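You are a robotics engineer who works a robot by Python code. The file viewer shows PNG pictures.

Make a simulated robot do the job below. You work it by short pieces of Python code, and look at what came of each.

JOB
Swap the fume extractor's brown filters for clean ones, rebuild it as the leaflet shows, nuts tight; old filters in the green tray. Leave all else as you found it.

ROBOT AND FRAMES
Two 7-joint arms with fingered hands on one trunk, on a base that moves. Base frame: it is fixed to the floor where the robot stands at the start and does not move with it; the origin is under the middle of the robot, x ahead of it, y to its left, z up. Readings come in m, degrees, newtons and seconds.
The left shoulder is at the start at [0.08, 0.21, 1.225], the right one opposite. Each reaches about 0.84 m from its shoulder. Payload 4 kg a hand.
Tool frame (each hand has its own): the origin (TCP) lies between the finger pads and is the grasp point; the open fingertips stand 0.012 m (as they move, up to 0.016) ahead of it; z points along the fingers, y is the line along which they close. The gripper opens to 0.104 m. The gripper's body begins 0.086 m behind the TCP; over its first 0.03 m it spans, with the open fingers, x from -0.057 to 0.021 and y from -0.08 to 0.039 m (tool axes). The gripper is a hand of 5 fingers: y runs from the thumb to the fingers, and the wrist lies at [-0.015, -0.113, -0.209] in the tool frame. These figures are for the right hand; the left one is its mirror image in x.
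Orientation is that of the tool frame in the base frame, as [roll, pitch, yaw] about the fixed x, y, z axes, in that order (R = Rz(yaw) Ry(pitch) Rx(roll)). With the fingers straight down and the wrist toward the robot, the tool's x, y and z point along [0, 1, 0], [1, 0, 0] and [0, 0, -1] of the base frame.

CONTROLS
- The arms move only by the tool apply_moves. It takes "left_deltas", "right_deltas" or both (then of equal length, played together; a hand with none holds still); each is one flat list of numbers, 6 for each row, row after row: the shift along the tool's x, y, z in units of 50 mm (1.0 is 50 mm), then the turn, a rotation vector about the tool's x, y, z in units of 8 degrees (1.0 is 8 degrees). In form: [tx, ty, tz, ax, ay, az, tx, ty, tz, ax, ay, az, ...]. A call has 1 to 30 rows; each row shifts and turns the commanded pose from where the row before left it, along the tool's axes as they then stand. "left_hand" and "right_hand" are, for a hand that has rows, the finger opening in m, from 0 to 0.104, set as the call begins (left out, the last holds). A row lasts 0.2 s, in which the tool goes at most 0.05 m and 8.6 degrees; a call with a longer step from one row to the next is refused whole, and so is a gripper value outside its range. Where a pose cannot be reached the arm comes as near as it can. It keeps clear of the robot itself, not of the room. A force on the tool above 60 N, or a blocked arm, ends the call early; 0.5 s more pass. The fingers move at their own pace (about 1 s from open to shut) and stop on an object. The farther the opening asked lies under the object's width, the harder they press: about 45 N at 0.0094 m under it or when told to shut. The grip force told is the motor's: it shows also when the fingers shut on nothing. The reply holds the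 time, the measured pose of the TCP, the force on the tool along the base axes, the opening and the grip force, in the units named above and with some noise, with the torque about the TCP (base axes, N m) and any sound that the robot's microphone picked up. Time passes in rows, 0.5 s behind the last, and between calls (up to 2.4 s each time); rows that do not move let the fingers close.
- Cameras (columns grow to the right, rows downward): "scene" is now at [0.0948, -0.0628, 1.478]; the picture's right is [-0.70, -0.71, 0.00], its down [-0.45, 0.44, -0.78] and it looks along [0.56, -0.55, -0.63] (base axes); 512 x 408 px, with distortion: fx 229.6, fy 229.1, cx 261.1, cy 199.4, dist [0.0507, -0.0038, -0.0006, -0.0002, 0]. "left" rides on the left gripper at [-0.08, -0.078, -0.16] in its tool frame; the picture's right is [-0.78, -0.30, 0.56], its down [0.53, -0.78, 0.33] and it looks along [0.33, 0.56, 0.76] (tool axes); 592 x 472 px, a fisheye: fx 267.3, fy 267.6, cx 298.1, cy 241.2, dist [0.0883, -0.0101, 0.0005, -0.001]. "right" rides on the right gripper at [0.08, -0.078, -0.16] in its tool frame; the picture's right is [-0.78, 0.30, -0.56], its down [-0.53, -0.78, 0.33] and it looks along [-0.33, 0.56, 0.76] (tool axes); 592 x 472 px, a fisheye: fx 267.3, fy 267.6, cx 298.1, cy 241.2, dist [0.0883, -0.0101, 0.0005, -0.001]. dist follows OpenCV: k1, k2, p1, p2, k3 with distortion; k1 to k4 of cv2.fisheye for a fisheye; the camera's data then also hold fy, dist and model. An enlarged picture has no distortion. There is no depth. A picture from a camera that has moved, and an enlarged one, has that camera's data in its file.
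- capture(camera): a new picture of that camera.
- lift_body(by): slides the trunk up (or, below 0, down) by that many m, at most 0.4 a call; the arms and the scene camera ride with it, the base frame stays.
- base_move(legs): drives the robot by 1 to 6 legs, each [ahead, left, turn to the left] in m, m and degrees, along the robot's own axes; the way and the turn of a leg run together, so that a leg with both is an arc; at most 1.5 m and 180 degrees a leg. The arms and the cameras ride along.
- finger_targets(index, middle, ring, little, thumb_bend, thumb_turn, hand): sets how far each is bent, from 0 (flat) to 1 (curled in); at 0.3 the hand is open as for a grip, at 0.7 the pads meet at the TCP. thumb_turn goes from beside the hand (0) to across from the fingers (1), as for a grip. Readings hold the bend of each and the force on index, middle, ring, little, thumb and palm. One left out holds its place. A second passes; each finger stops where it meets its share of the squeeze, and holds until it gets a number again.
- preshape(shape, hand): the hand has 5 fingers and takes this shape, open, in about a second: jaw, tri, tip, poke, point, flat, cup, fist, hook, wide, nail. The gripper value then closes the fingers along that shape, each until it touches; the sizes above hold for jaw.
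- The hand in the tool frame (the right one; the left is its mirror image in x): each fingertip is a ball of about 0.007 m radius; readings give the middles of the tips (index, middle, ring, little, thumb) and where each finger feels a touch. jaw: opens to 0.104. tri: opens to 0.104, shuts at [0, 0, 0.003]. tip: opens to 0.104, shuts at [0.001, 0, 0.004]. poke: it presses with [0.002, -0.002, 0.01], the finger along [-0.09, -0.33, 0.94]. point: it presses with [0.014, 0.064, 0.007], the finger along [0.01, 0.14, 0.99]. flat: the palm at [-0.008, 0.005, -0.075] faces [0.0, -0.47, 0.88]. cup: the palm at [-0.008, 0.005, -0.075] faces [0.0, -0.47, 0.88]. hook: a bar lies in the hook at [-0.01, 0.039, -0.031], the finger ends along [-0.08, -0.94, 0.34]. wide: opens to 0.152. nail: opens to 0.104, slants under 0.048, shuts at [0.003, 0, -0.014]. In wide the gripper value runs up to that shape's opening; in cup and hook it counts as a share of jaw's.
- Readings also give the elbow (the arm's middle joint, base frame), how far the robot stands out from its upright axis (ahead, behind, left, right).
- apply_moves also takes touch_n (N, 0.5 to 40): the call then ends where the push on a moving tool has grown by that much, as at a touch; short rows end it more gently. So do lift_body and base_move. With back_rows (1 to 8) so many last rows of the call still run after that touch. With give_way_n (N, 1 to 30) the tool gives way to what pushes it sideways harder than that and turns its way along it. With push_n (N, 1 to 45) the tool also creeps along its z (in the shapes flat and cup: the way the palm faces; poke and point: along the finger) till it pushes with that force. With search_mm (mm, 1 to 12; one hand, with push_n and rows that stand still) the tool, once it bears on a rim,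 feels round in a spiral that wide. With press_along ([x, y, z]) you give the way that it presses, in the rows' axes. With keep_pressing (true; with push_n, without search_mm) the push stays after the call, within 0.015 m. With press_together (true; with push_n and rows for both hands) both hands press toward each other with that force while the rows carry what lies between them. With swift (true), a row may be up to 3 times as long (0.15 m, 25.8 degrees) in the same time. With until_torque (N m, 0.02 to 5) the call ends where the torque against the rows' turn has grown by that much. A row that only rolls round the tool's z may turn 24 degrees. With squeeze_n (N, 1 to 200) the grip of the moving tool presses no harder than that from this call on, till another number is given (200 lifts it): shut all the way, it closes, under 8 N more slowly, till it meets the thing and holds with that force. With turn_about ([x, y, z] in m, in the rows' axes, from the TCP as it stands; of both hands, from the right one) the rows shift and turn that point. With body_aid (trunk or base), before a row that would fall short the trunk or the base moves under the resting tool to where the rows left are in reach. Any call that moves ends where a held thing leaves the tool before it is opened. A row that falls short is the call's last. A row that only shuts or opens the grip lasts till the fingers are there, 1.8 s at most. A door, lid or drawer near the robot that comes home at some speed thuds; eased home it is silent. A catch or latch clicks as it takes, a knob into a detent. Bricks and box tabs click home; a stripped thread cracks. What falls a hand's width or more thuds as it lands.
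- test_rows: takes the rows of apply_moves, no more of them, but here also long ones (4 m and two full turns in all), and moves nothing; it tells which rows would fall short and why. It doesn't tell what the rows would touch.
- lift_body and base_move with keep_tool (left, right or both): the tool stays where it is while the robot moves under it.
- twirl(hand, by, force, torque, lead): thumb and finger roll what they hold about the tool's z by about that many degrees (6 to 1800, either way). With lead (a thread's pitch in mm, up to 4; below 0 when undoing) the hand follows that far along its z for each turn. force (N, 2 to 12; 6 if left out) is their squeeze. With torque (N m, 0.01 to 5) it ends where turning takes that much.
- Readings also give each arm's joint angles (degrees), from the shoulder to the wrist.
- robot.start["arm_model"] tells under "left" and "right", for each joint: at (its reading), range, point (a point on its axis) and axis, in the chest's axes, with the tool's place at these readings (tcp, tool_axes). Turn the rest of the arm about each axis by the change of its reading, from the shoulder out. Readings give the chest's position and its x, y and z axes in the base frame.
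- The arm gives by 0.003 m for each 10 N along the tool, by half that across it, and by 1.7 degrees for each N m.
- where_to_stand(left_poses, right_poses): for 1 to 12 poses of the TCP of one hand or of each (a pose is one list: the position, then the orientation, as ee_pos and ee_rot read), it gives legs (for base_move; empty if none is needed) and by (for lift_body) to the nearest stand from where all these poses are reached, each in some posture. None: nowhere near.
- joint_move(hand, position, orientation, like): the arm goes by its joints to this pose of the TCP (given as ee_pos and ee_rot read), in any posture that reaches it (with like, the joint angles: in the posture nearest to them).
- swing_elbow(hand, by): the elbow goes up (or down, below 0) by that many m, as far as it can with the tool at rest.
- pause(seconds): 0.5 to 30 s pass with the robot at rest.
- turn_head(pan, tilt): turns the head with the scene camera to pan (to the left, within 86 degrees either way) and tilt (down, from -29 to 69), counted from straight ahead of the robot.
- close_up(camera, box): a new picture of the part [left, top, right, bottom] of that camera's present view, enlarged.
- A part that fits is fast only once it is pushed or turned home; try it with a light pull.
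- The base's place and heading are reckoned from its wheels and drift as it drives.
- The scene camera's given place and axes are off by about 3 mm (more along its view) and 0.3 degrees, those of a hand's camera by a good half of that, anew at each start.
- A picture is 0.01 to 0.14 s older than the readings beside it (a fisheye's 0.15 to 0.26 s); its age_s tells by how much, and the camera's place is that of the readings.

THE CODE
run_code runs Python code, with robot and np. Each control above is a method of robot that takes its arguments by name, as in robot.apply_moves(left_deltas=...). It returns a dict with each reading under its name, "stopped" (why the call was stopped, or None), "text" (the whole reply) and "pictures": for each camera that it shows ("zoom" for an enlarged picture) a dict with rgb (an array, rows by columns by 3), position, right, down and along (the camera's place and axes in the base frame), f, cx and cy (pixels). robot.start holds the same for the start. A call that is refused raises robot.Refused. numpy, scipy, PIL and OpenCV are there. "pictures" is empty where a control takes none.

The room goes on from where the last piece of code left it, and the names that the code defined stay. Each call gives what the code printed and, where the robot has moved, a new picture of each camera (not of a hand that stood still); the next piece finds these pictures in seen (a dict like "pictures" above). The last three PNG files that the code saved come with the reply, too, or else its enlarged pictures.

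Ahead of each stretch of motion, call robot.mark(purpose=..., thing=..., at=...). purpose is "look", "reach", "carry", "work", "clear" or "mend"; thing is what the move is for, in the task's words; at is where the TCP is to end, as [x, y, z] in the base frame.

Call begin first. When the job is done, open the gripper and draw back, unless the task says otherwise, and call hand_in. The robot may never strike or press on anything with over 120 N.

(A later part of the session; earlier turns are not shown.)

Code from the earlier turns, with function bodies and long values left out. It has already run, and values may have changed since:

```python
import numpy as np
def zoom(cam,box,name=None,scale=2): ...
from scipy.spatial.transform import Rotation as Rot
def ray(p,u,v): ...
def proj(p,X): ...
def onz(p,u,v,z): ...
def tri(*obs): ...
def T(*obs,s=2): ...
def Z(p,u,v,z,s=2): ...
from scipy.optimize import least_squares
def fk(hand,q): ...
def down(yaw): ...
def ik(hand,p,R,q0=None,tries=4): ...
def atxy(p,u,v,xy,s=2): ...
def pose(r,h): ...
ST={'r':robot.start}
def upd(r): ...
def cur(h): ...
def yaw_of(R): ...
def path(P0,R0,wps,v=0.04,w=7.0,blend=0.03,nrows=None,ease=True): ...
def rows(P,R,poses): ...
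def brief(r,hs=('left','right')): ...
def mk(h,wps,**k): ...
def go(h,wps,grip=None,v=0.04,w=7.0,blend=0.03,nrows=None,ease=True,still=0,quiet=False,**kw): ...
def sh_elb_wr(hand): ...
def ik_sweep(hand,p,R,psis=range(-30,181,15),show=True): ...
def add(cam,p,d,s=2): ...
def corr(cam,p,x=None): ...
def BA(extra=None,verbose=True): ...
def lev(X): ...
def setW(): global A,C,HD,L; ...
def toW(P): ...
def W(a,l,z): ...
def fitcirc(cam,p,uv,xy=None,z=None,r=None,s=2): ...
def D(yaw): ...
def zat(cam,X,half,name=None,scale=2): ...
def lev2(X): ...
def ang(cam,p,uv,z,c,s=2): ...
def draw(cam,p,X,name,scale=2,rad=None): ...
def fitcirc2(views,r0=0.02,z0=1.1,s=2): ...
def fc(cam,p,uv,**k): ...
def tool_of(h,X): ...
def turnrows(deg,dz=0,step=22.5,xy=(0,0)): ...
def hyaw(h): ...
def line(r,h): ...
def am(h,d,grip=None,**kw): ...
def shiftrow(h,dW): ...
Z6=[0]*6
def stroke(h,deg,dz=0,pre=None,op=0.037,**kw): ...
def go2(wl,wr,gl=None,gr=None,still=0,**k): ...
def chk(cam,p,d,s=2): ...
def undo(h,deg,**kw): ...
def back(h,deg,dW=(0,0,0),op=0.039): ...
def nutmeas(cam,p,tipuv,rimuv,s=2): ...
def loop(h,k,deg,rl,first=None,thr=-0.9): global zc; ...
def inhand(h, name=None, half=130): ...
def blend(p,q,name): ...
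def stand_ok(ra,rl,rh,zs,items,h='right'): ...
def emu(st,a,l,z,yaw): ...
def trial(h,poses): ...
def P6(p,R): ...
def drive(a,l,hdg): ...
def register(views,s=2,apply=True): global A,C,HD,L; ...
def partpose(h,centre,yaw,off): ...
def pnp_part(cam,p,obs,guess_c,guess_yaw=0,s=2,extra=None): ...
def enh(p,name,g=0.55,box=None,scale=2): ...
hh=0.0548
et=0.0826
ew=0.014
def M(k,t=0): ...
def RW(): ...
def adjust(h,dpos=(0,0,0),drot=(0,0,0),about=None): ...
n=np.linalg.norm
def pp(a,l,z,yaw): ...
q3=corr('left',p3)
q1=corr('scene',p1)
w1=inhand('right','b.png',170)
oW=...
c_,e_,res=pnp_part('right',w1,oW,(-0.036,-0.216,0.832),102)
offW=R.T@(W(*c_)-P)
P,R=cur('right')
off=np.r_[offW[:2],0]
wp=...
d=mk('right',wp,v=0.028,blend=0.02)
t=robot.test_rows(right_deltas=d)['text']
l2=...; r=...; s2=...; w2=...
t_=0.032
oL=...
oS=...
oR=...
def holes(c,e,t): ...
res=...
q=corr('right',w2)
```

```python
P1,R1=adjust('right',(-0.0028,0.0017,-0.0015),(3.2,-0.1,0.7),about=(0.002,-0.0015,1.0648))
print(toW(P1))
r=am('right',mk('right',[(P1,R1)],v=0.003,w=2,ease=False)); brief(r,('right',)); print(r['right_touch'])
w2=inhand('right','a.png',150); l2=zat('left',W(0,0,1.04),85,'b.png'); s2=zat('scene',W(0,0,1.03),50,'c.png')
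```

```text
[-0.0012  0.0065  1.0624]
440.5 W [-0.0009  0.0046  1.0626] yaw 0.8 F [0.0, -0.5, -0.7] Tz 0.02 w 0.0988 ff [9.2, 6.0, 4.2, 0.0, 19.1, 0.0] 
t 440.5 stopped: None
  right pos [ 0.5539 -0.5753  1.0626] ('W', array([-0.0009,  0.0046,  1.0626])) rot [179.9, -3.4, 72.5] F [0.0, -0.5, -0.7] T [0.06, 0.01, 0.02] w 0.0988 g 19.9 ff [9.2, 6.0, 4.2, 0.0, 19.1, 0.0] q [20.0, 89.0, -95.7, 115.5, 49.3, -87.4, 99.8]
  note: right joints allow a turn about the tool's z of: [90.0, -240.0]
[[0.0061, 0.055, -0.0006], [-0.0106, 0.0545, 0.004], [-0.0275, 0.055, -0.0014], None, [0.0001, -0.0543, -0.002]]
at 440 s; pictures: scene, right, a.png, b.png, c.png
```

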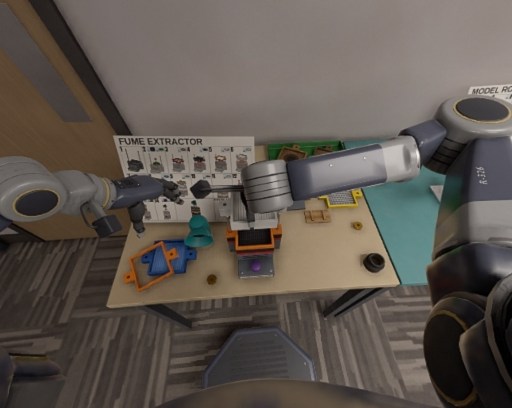

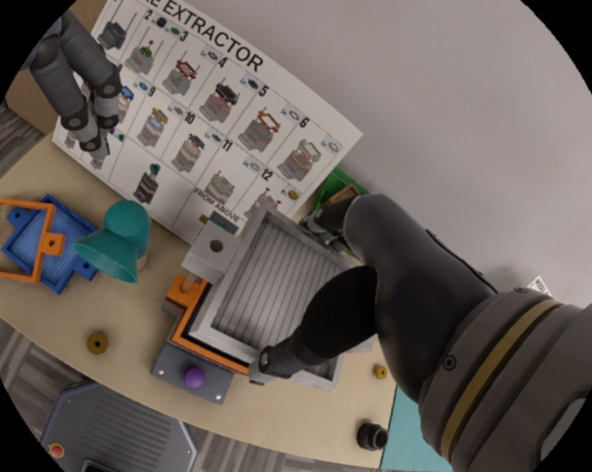

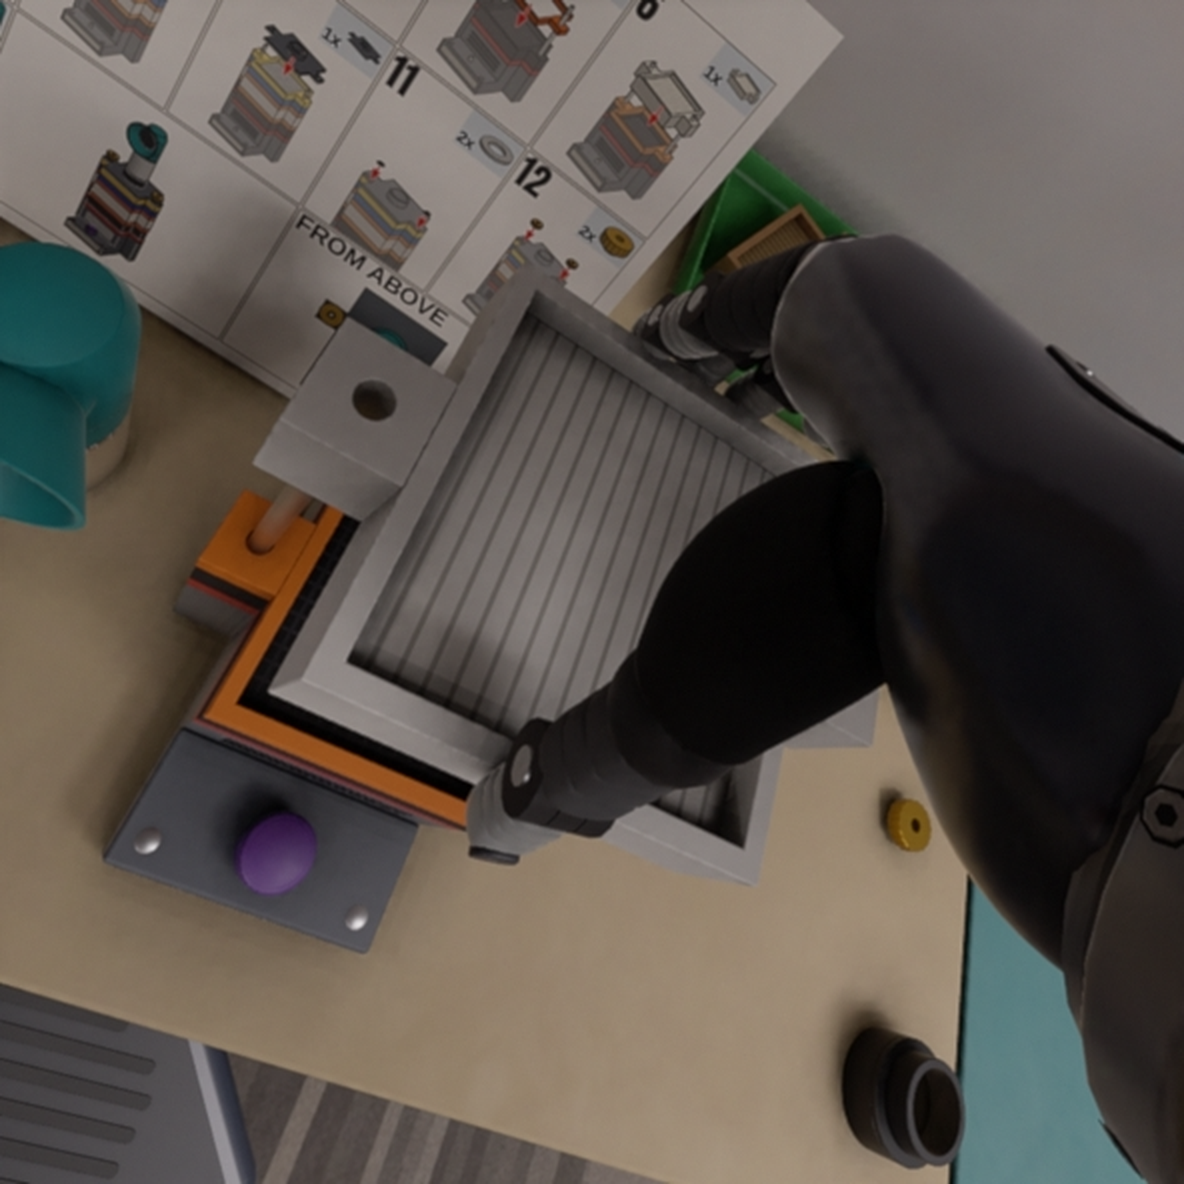

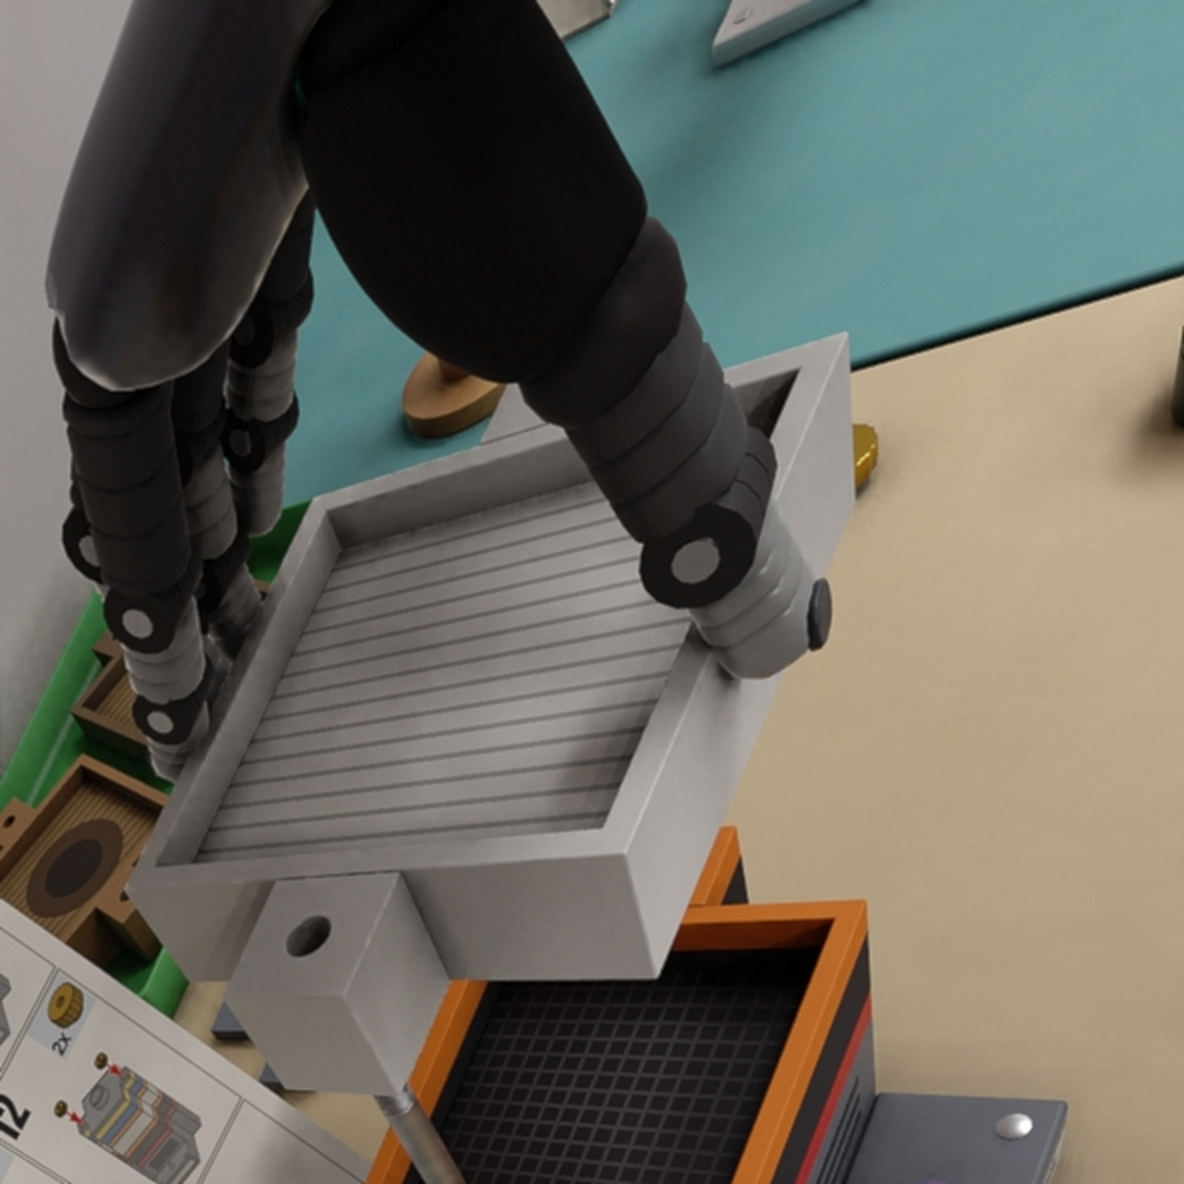

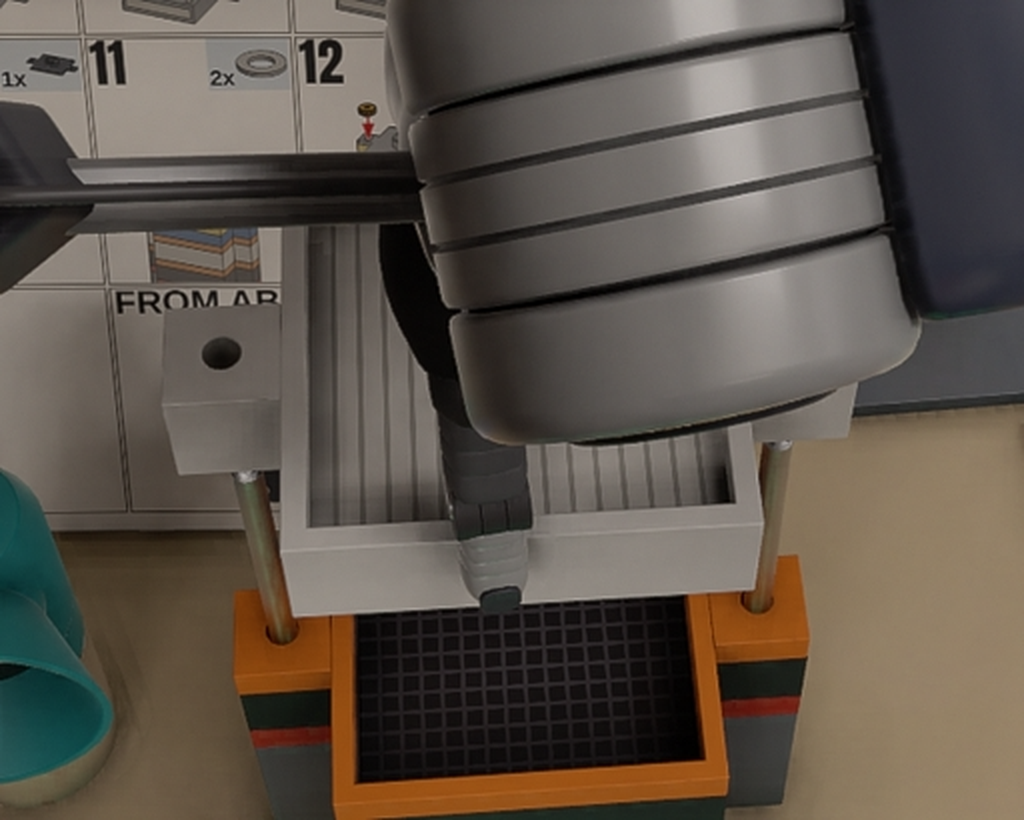

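```python
oL=[(M('FL'),(625,853)),(M('FL',t_),(658,978)),(M('FR'),(848,332)),(M('BR'),(315,498)),(M('BL'),(128,888)),(M('hL'),(308,935)),(M('eLF'),(343,994)),(M('eLB'),(226,997)),(M('iLF'),(401,872)),(M('iLB'),(276,879)),(M('eLF',t_),(402,1094)),(M('iLF',t_),(449,979)),(M('BL',t_),(190,981))]
oS=[(M('FL'),(280,550)),(M('FR'),(762,522)),(M('FL',t_),(294,616)),(M('FR',t_),(754,587)),(M('hL'),(221,353)),(M('eLF'),(162,405)),(M('eLB'),(166,311)),(M('iLF'),(280,400)),(M('eLF',t_),(179,474)),(M('eRF',t_),(849,437))]
for nm,res in [('L',pnp_part('left',l2,oL,(0,0,1.064))),('S',pnp_part('scene',s2,oS,(0,0,1.064))),('R',pnp_part('right',w2,oR,(0,0,1.064))),('LS',pnp_part('left',l2,oL,(0,0,1.064),extra=[('scene',s2,oS)]))]:
    print(nm,res[:2],res[2].max(),holes(res[0],res[1],t_))
q=corr('right',w2); print('rod foot by right cam',toW(Z(q,261,539,0.919))*1000); chk('right',w2,dict(scL=(147,841),scR=(357,917)))
```

```text
L (array([ 0.0002, -0.0014,  1.0634]), array([0.5737, 0.1188, 0.2836])) 0.76 [array([  -0.2,   67.8, 1032.1]), array([   0.5,  -70. , 1030.7])]
S (array([-0.0007, -0.0001,  1.063 ]), array([-0.1069,  0.0982,  0.4843])) 0.67 [array([  -1.4,   68.8, 1030.9]), array([  -0.2,  -69. , 1031.1])]
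R (array([-0.0012,  0.0009,  1.0615]), array([0.2661, 0.1814, 0.0193])) 1.57 [array([  -1.3,   70. , 1029.8]), array([  -1.3,  -67.8, 1029.2])]
LS (array([-0.0009, -0.0004,  1.0643]), array([ 0.5864, -0.1855,  0.5448])) 1.78 [array([  -1.5,   68.8, 1033. ]), array([  -0.2,  -69. , 1031.6])]
rod foot by right cam [ -0.136   71.3497 919.    ]
scL [-0.1178  2.4112]
scR [-0.0231  2.7653]
at 440 s; pictures: none, as the robot has not moved
```

```python
def vrows(h,dz,step,dW=(0,0)):
    N=max(1,int(np.ceil(abs(dz)/step))); return shiftrow(h,(dW[0]/N,dW[1]/N,dz/N))*N
r=am('right',vrows('right',-0.014,0.002),touch_n=1.8); print(r.get('right_touch'))
if not r['stopped']:
    r=am('right',vrows('right',-0.045,0.005),touch_n=4); print(r.get('right_touch'),r['right_ft_torque'])
w2=inhand('right','a.png',150); l2=zat('left',W(0,0,1.0),85,'b.png'); s2=zat('scene',W(0,0,1.0),50,'c.png')
```

```text
442.2 W [-0.0014  0.0066  1.0556] yaw 0.8 F [-0.2, 0.0, -0.4] Tz 0.03 w 0.1044 ff [9.0, 5.5, 4.1, 0.0, 17.9, 0.0] ["stopped in row 6 (right hand): the force on the tool changed by as much as was asked; the commanded pose now lies on the row's line, as far along as the tool got"]
[[0.0059, 0.0555, -0.0011], [-0.0117, 0.0552, 0.0047], [-0.0275, 0.0548, -0.0012], None, [-0.0012, -0.0545, -0.0031]]
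at 442 s; pictures: scene, right, a.png, b.png, c.png
```

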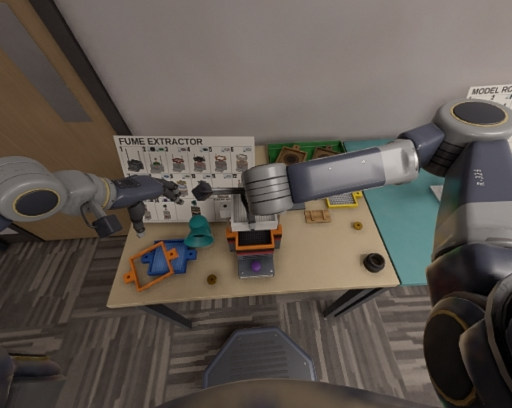

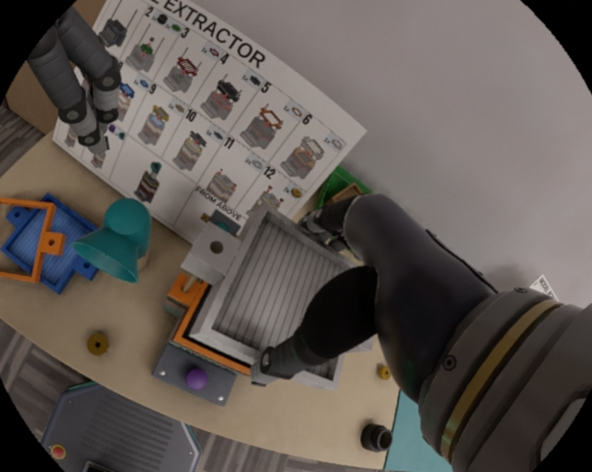

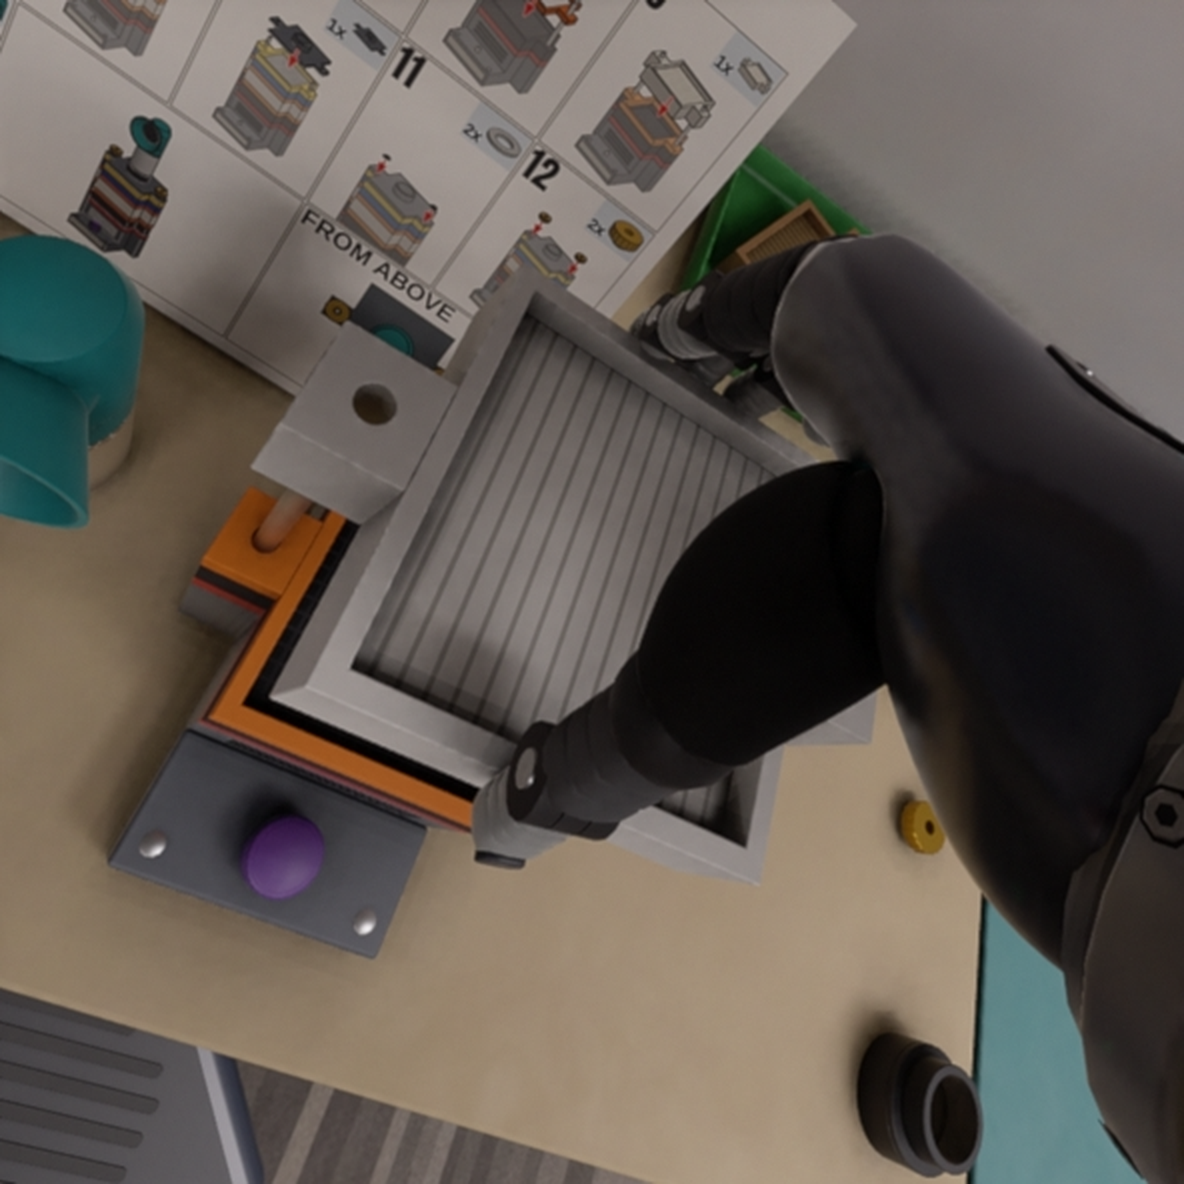

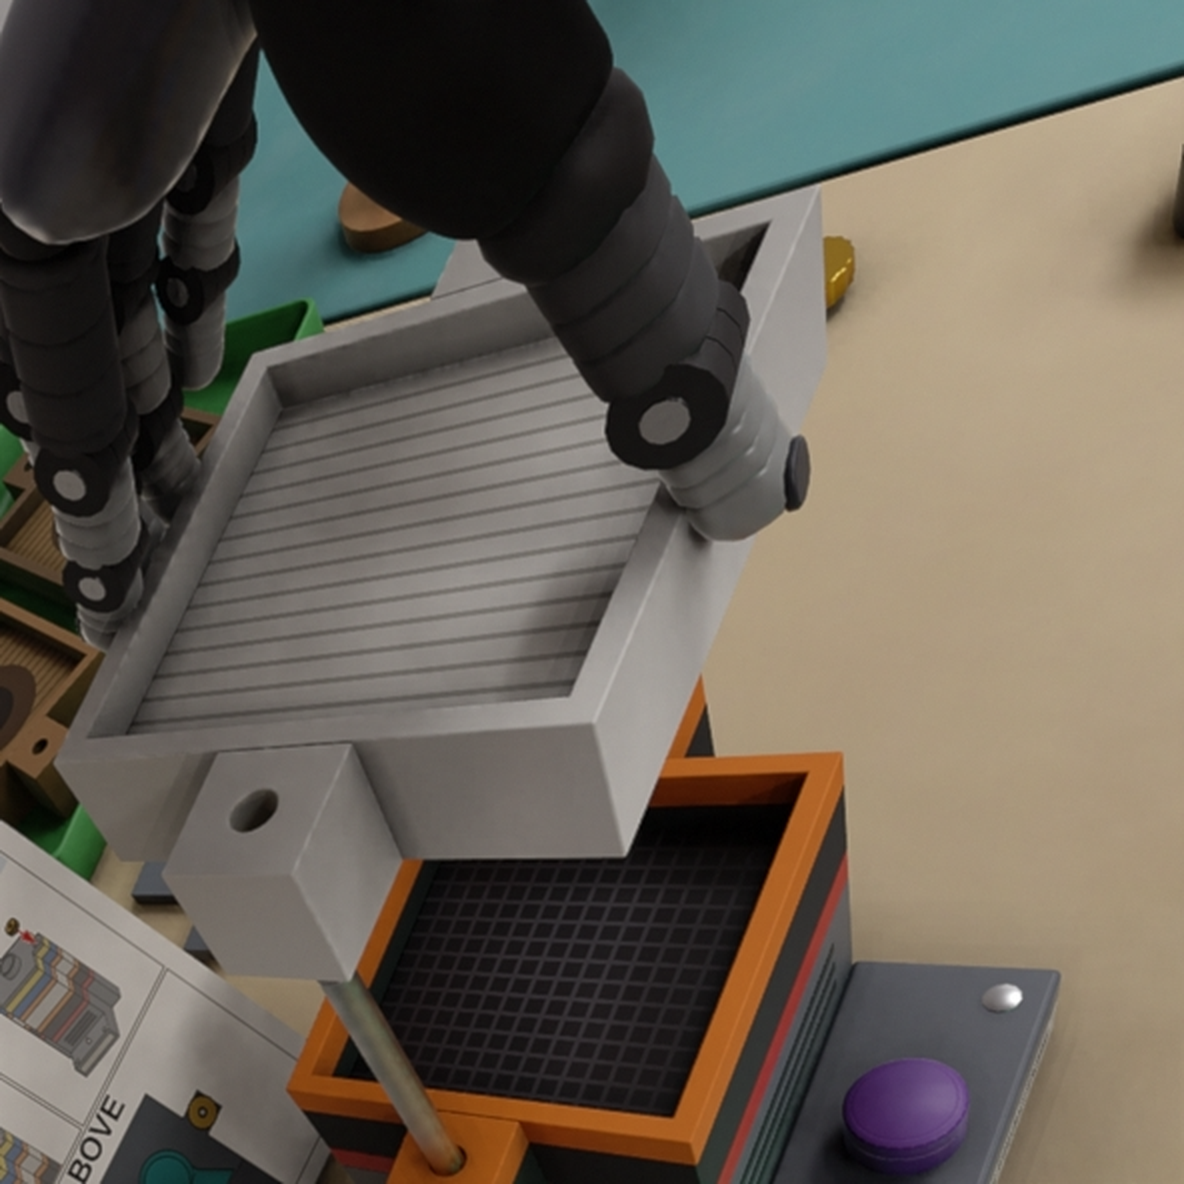

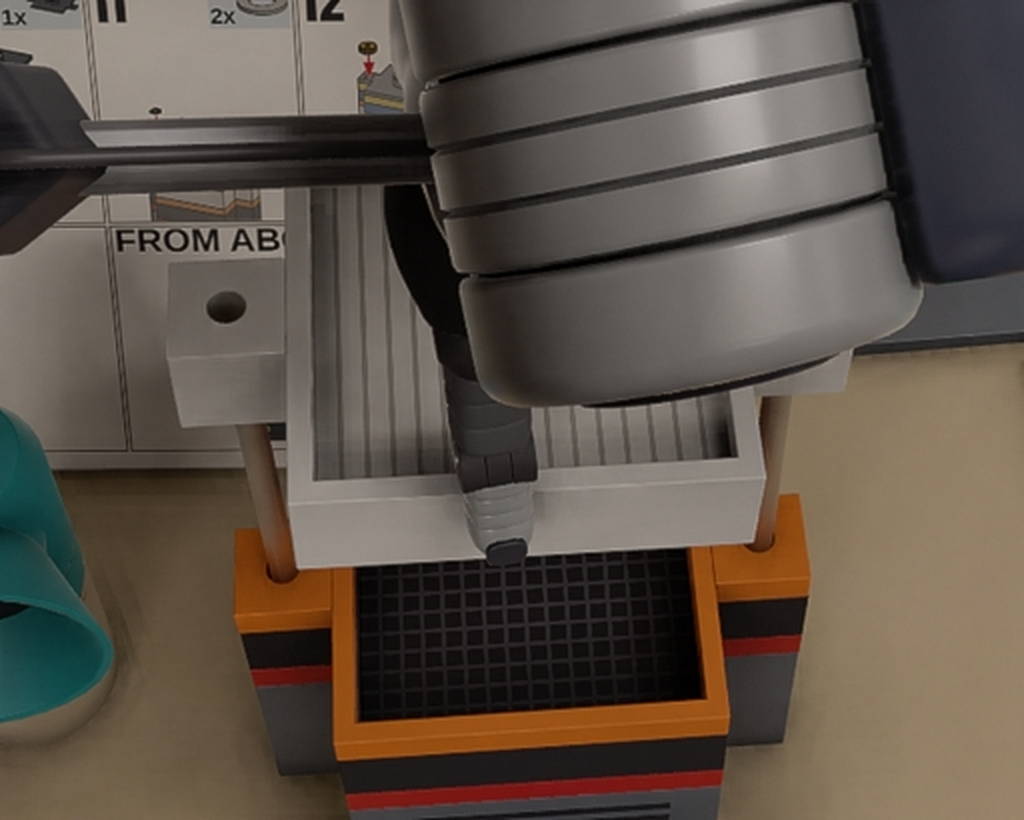

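```python
oL=[(M('FL'),(594,724)),(M('FL',t_),(626,856)),(M('FR'),(819,185)),(M('BR'),(253,353)),(M('BL'),(56,765)),(M('hL'),(254,810)),(M('eLF'),(294,875)),(M('eLB'),(163,874)),(M('iLF'),(352,743)),(M('iLB'),(219,752)),(M('eLF',t_),(348,981)),(M('iLF',t_),(403,858)),(M('BL',t_),(118,861))]
oS=[(M('FL'),(288,503)),(M('FR'),(765,477)),(M('FL',t_),(299,568)),(M('FR',t_),(755,542)),(M('hL'),(226,307)),(M('eLF'),(166,357)),(M('eLB'),(171,264)),(M('iLF'),(286,353)),(M('eLF',t_),(182,426)),(M('eRF',t_),(844,392))]
for nm,res in [('L',pnp_part('left',l2,oL,(0,0,1.064))),('S',pnp_part('scene',s2,oS,(0,0,1.064))),('LS',pnp_part('left',l2,oL,(0,0,1.064),extra=[('scene',s2,oS)]))]:
    print(nm,res[:2],res[2].max(),holes(res[0],res[1],t_))
print(ST['r']['right_ft_torque'],ST['r']['right_ee_rot'])
```

```text
L (array([ 0.0004, -0.0015,  1.0567]), array([ 1.6338, -0.0627,  1.1685])) 0.79 [array([  -1. ,   68.3, 1026.7]), array([   1.8,  -69.4, 1022.8])]
S (array([-0.001 , -0.0007,  1.0562]), array([1.4442, 0.1094, 1.1083])) 0.69 [array([  -2.4,   68.9, 1025.9]), array([   0.3,  -68.8, 1022.4])]
LS (array([-0.0007, -0.0008,  1.0571]), array([ 1.7958, -0.2807,  1.2013])) 1.66 [array([  -2. ,   69. , 1027.3]), array([   0.9,  -68.7, 1023. ])]
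[0.04, -0.02, 0.03] [179.9, -3.4, 72.5]
at 442 s; pictures: none, as the robot has not moved
```

```python
def rodedges(p,pts,half=16):
    """centre of a shaft across rows, by the strongest opposite colour edges"""
    im=p['rgb'].astype(float); out=[]
    for u,v in pts:
        u0,v0=int(u/2),int(v/2); row=im[v0-1:v0+2,u0-half:u0+half+1].mean(0); g=n(np.diff(row,axis=0),axis=1)
        out.append(np.round(g).astype(int).tolist())
    return out
def vline(obs):
    rs=[ray(corr(c,p),(u+.5)/2-.5,(v+.5)/2-.5) for c,p,u,v in obs]
    f=lambda x:[((x[0]-o[0])*d[1]-(x[1]-o[1])*d[0])/n(d[:2]) for o,d in rs]
    s_=least_squares(f,C,x_scale=1e-3); return toW(np.r_[s_.x,0])[:2]*1000,np.round(s_.fun*1000,2)
l3=zat('left',W(0,0.069,1.01),28,'a.png'); s3=zat('scene',W(0,0.069,1.0),18,'b.png')
r3=zat('right',W(0,0.069,1.03),45,'c.png')
```

```text
at 442 s; pictures: a.png, b.png, c.png
```

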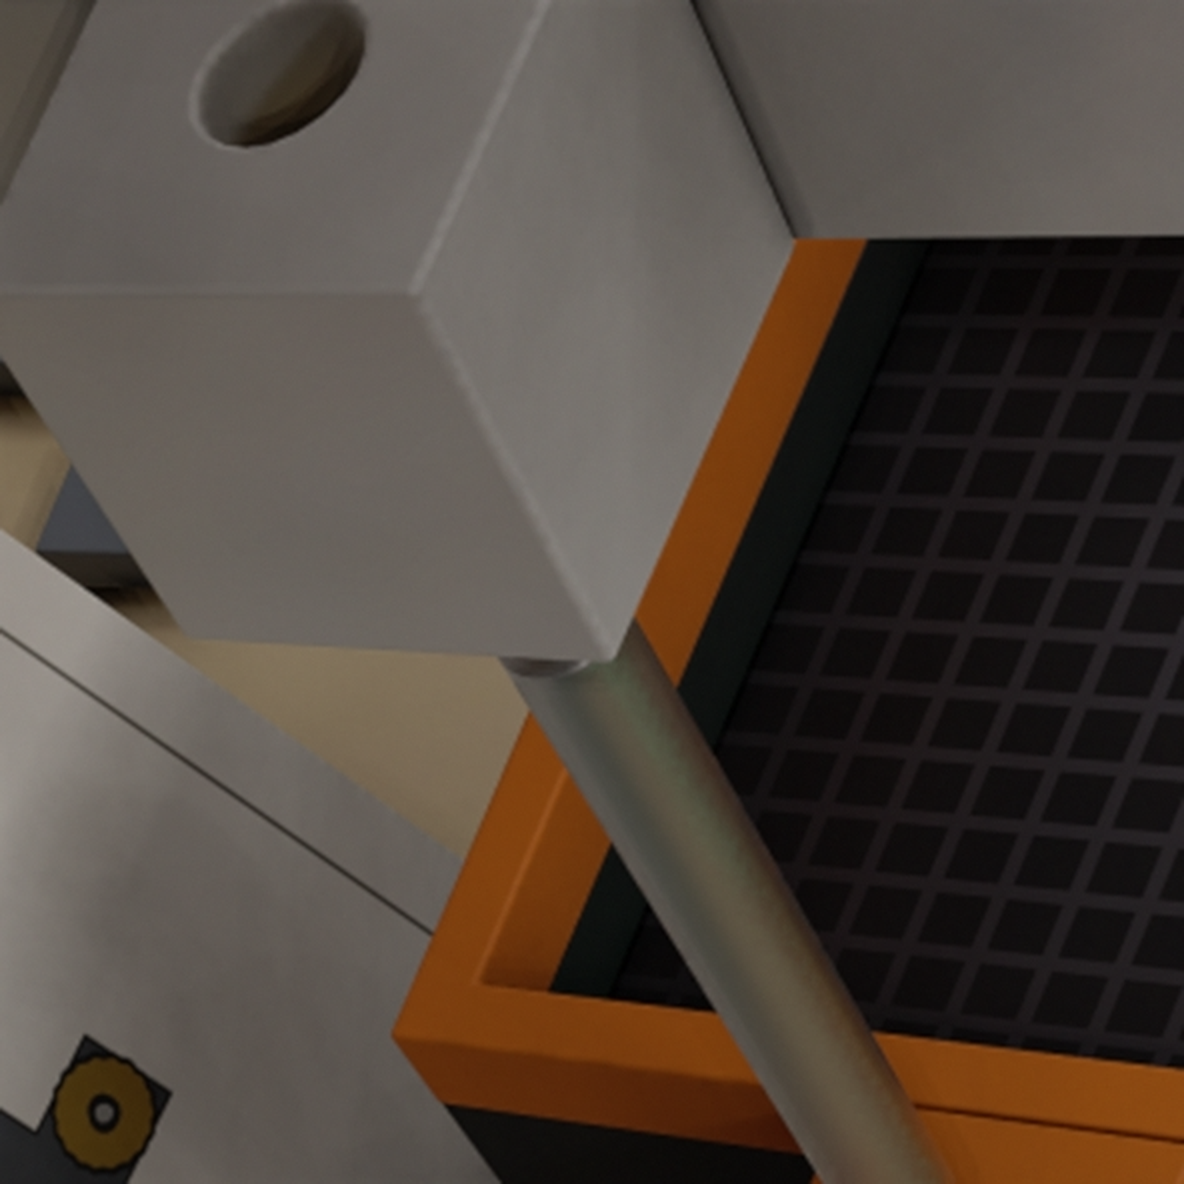

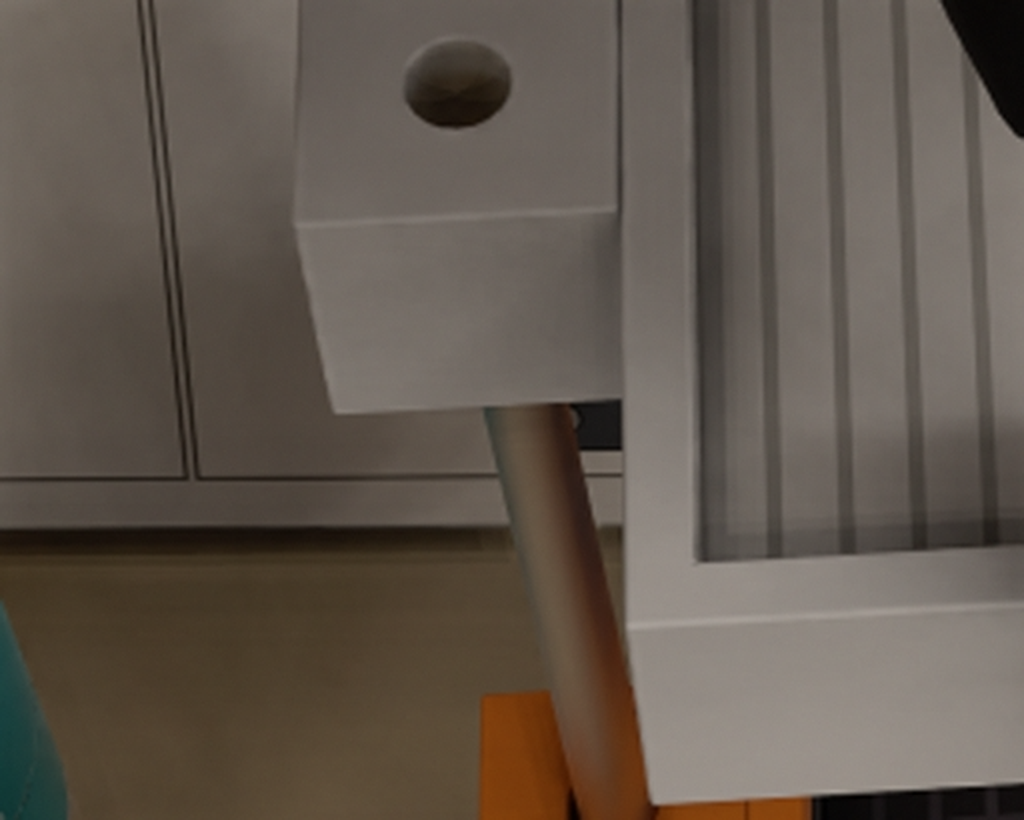

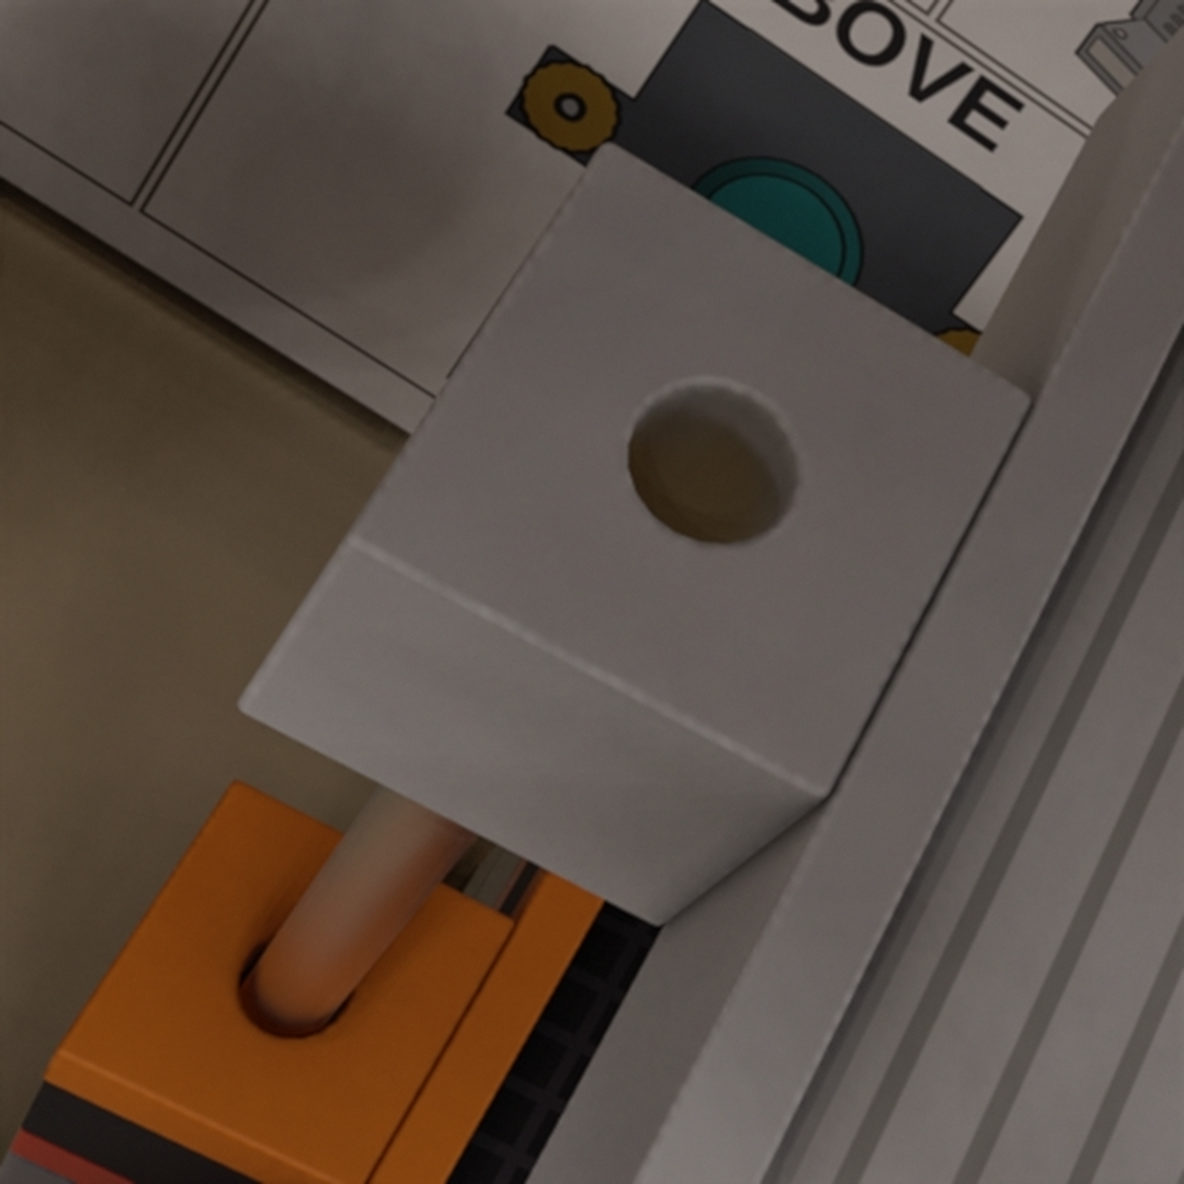

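```python
def side(cam,p,rodpts,X):
    """signed distance (mm) and direction in W from point X to the plane camera-rod"""
    q=corr(cam,p); (o,d1),(o,d2)=[ray(q,(u+.5)/2-.5,(v+.5)/2-.5) for u,v in rodpts]
    nn=np.cross(d1,d2); nn/=n(nn); nW=np.array([nn[:2]@A,nn[:2]@L,nn[2]])
    return nW,((o-X)@nn)*1000
rowsA=[];rhs=[]
for cam,p,rp,ht,pts in [('left',l3,[(604.5,700),(865,1150)],(278,73),dict(eLF=(610,660),eLB=(187,637),iLF=(797,238))),('scene',s3,[(528,420),(590,680)],(458,83),dict(eLF=(336,413))),('right',r3,[(426,814),(295,995)],(714,460),dict(eLF=(240,708),iLF=(660,925)))]:
    q=corr(cam,p); Xt=Z(q,*ht,1.0585)
    Rm=RW()@Rot.from_euler('xyz',(1.6,0,1.15),degrees=True).as_matrix()
    Xb=[Z(q,*uv,1.0265)+Rm@(np.array(M('hL'))-np.array(M(k))) for k,uv in pts.items()]
    print(cam,'top',toW(Xt)*1000,side(cam,p,rp,Xt+Rm@[0,0,-0.032]),'bottom',[np.round(side(cam,p,rp,x)[1],2) for x in Xb])
print(vline([('left',l3,604.5,700),('left',l3,865,1150),('scene',s3,528,420),('scene',s3,590,680)]))
print(hh,ew,et)
```

```text
left top [  -0.7501   67.3865 1058.5   ] (array([0.6981, 0.716 , 0.0053]), np.float64(1.0980864981740202)) bottom [np.float64(0.94), np.float64(1.12), np.float64(1.18)]
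scene top [  -2.7728   68.0587 1058.5   ] (array([-0.2186,  0.9758, -0.0057]), np.float64(-0.19048053924661118)) bottom [np.float64(-0.21)]
right top [  -3.6583   69.7108 1058.5   ] (array([ 0.0641,  0.9979, -0.0099]), np.float64(0.15306843405600454)) bottom [np.float64(0.36), np.float64(-0.11)]
(array([ 0.3495, 69.1305]), array([-0.16,  0.16,  0.15, -0.15]))
0.0548 0.014 0.0826
at 442 s; pictures: none, as the robot has not moved
```

```python
P1,R1=adjust('right',(0.0014,0.0,0.0),(-0.8,0,-0.35),about=(0,0,1.026))
d=mk('right',[(P1,R1)],v=0.003,w=2,ease=False)+Z6
P,R=cur('right'); v=R1.T@np.array([0,0,-0.002])/0.05
r=am('right',d+(list(v)+[0,0,0])*6,touch_n=2.5); print(r.get('right_touch'),r['right_ft_torque'])
if not r['stopped']:
    r=am('right',vrows('right',-0.045,0.005),touch_n=4); print(r.get('right_touch'),r['right_ft_torque'])
w2=inhand('right','a.png',150); l2=zat('left',W(0,0,1.0),85,'b.png'); s2=zat('scene',W(0,0,1.0),50,'c.png')
```

```text
444.2 W [-0.      0.0064  1.0433] yaw 0.5 F [0.7, 0.0, -2.0] Tz 0.02 w 0.1039 ff [8.1, 5.9, 3.8, 0.0, 17.5, 0.1] 
[[0.0061, 0.0536, -0.0001], [-0.0112, 0.0547, 0.0038], [-0.0271, 0.0538, -0.0015], None, [-0.0005, -0.0567, -0.0021]] [0.02, 0.01, 0.02]
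446.5 W [-0.0007  0.0073  0.9975] yaw 0.4 F [0.1, 0.2, -0.5] Tz 0.08 w 0.1039 ff [8.1, 6.1, 3.8, 0.1, 17.5, 0.0] 
[[0.0062, 0.0542, 0.0001], [-0.0111, 0.0538, 0.0044], [-0.0268, 0.0539, -0.0009], None, [-0.0005, -0.0564, -0.001]] [-0.02, 0.01, 0.08]
at 447 s; pictures: scene, right, a.png, b.png, c.png
```

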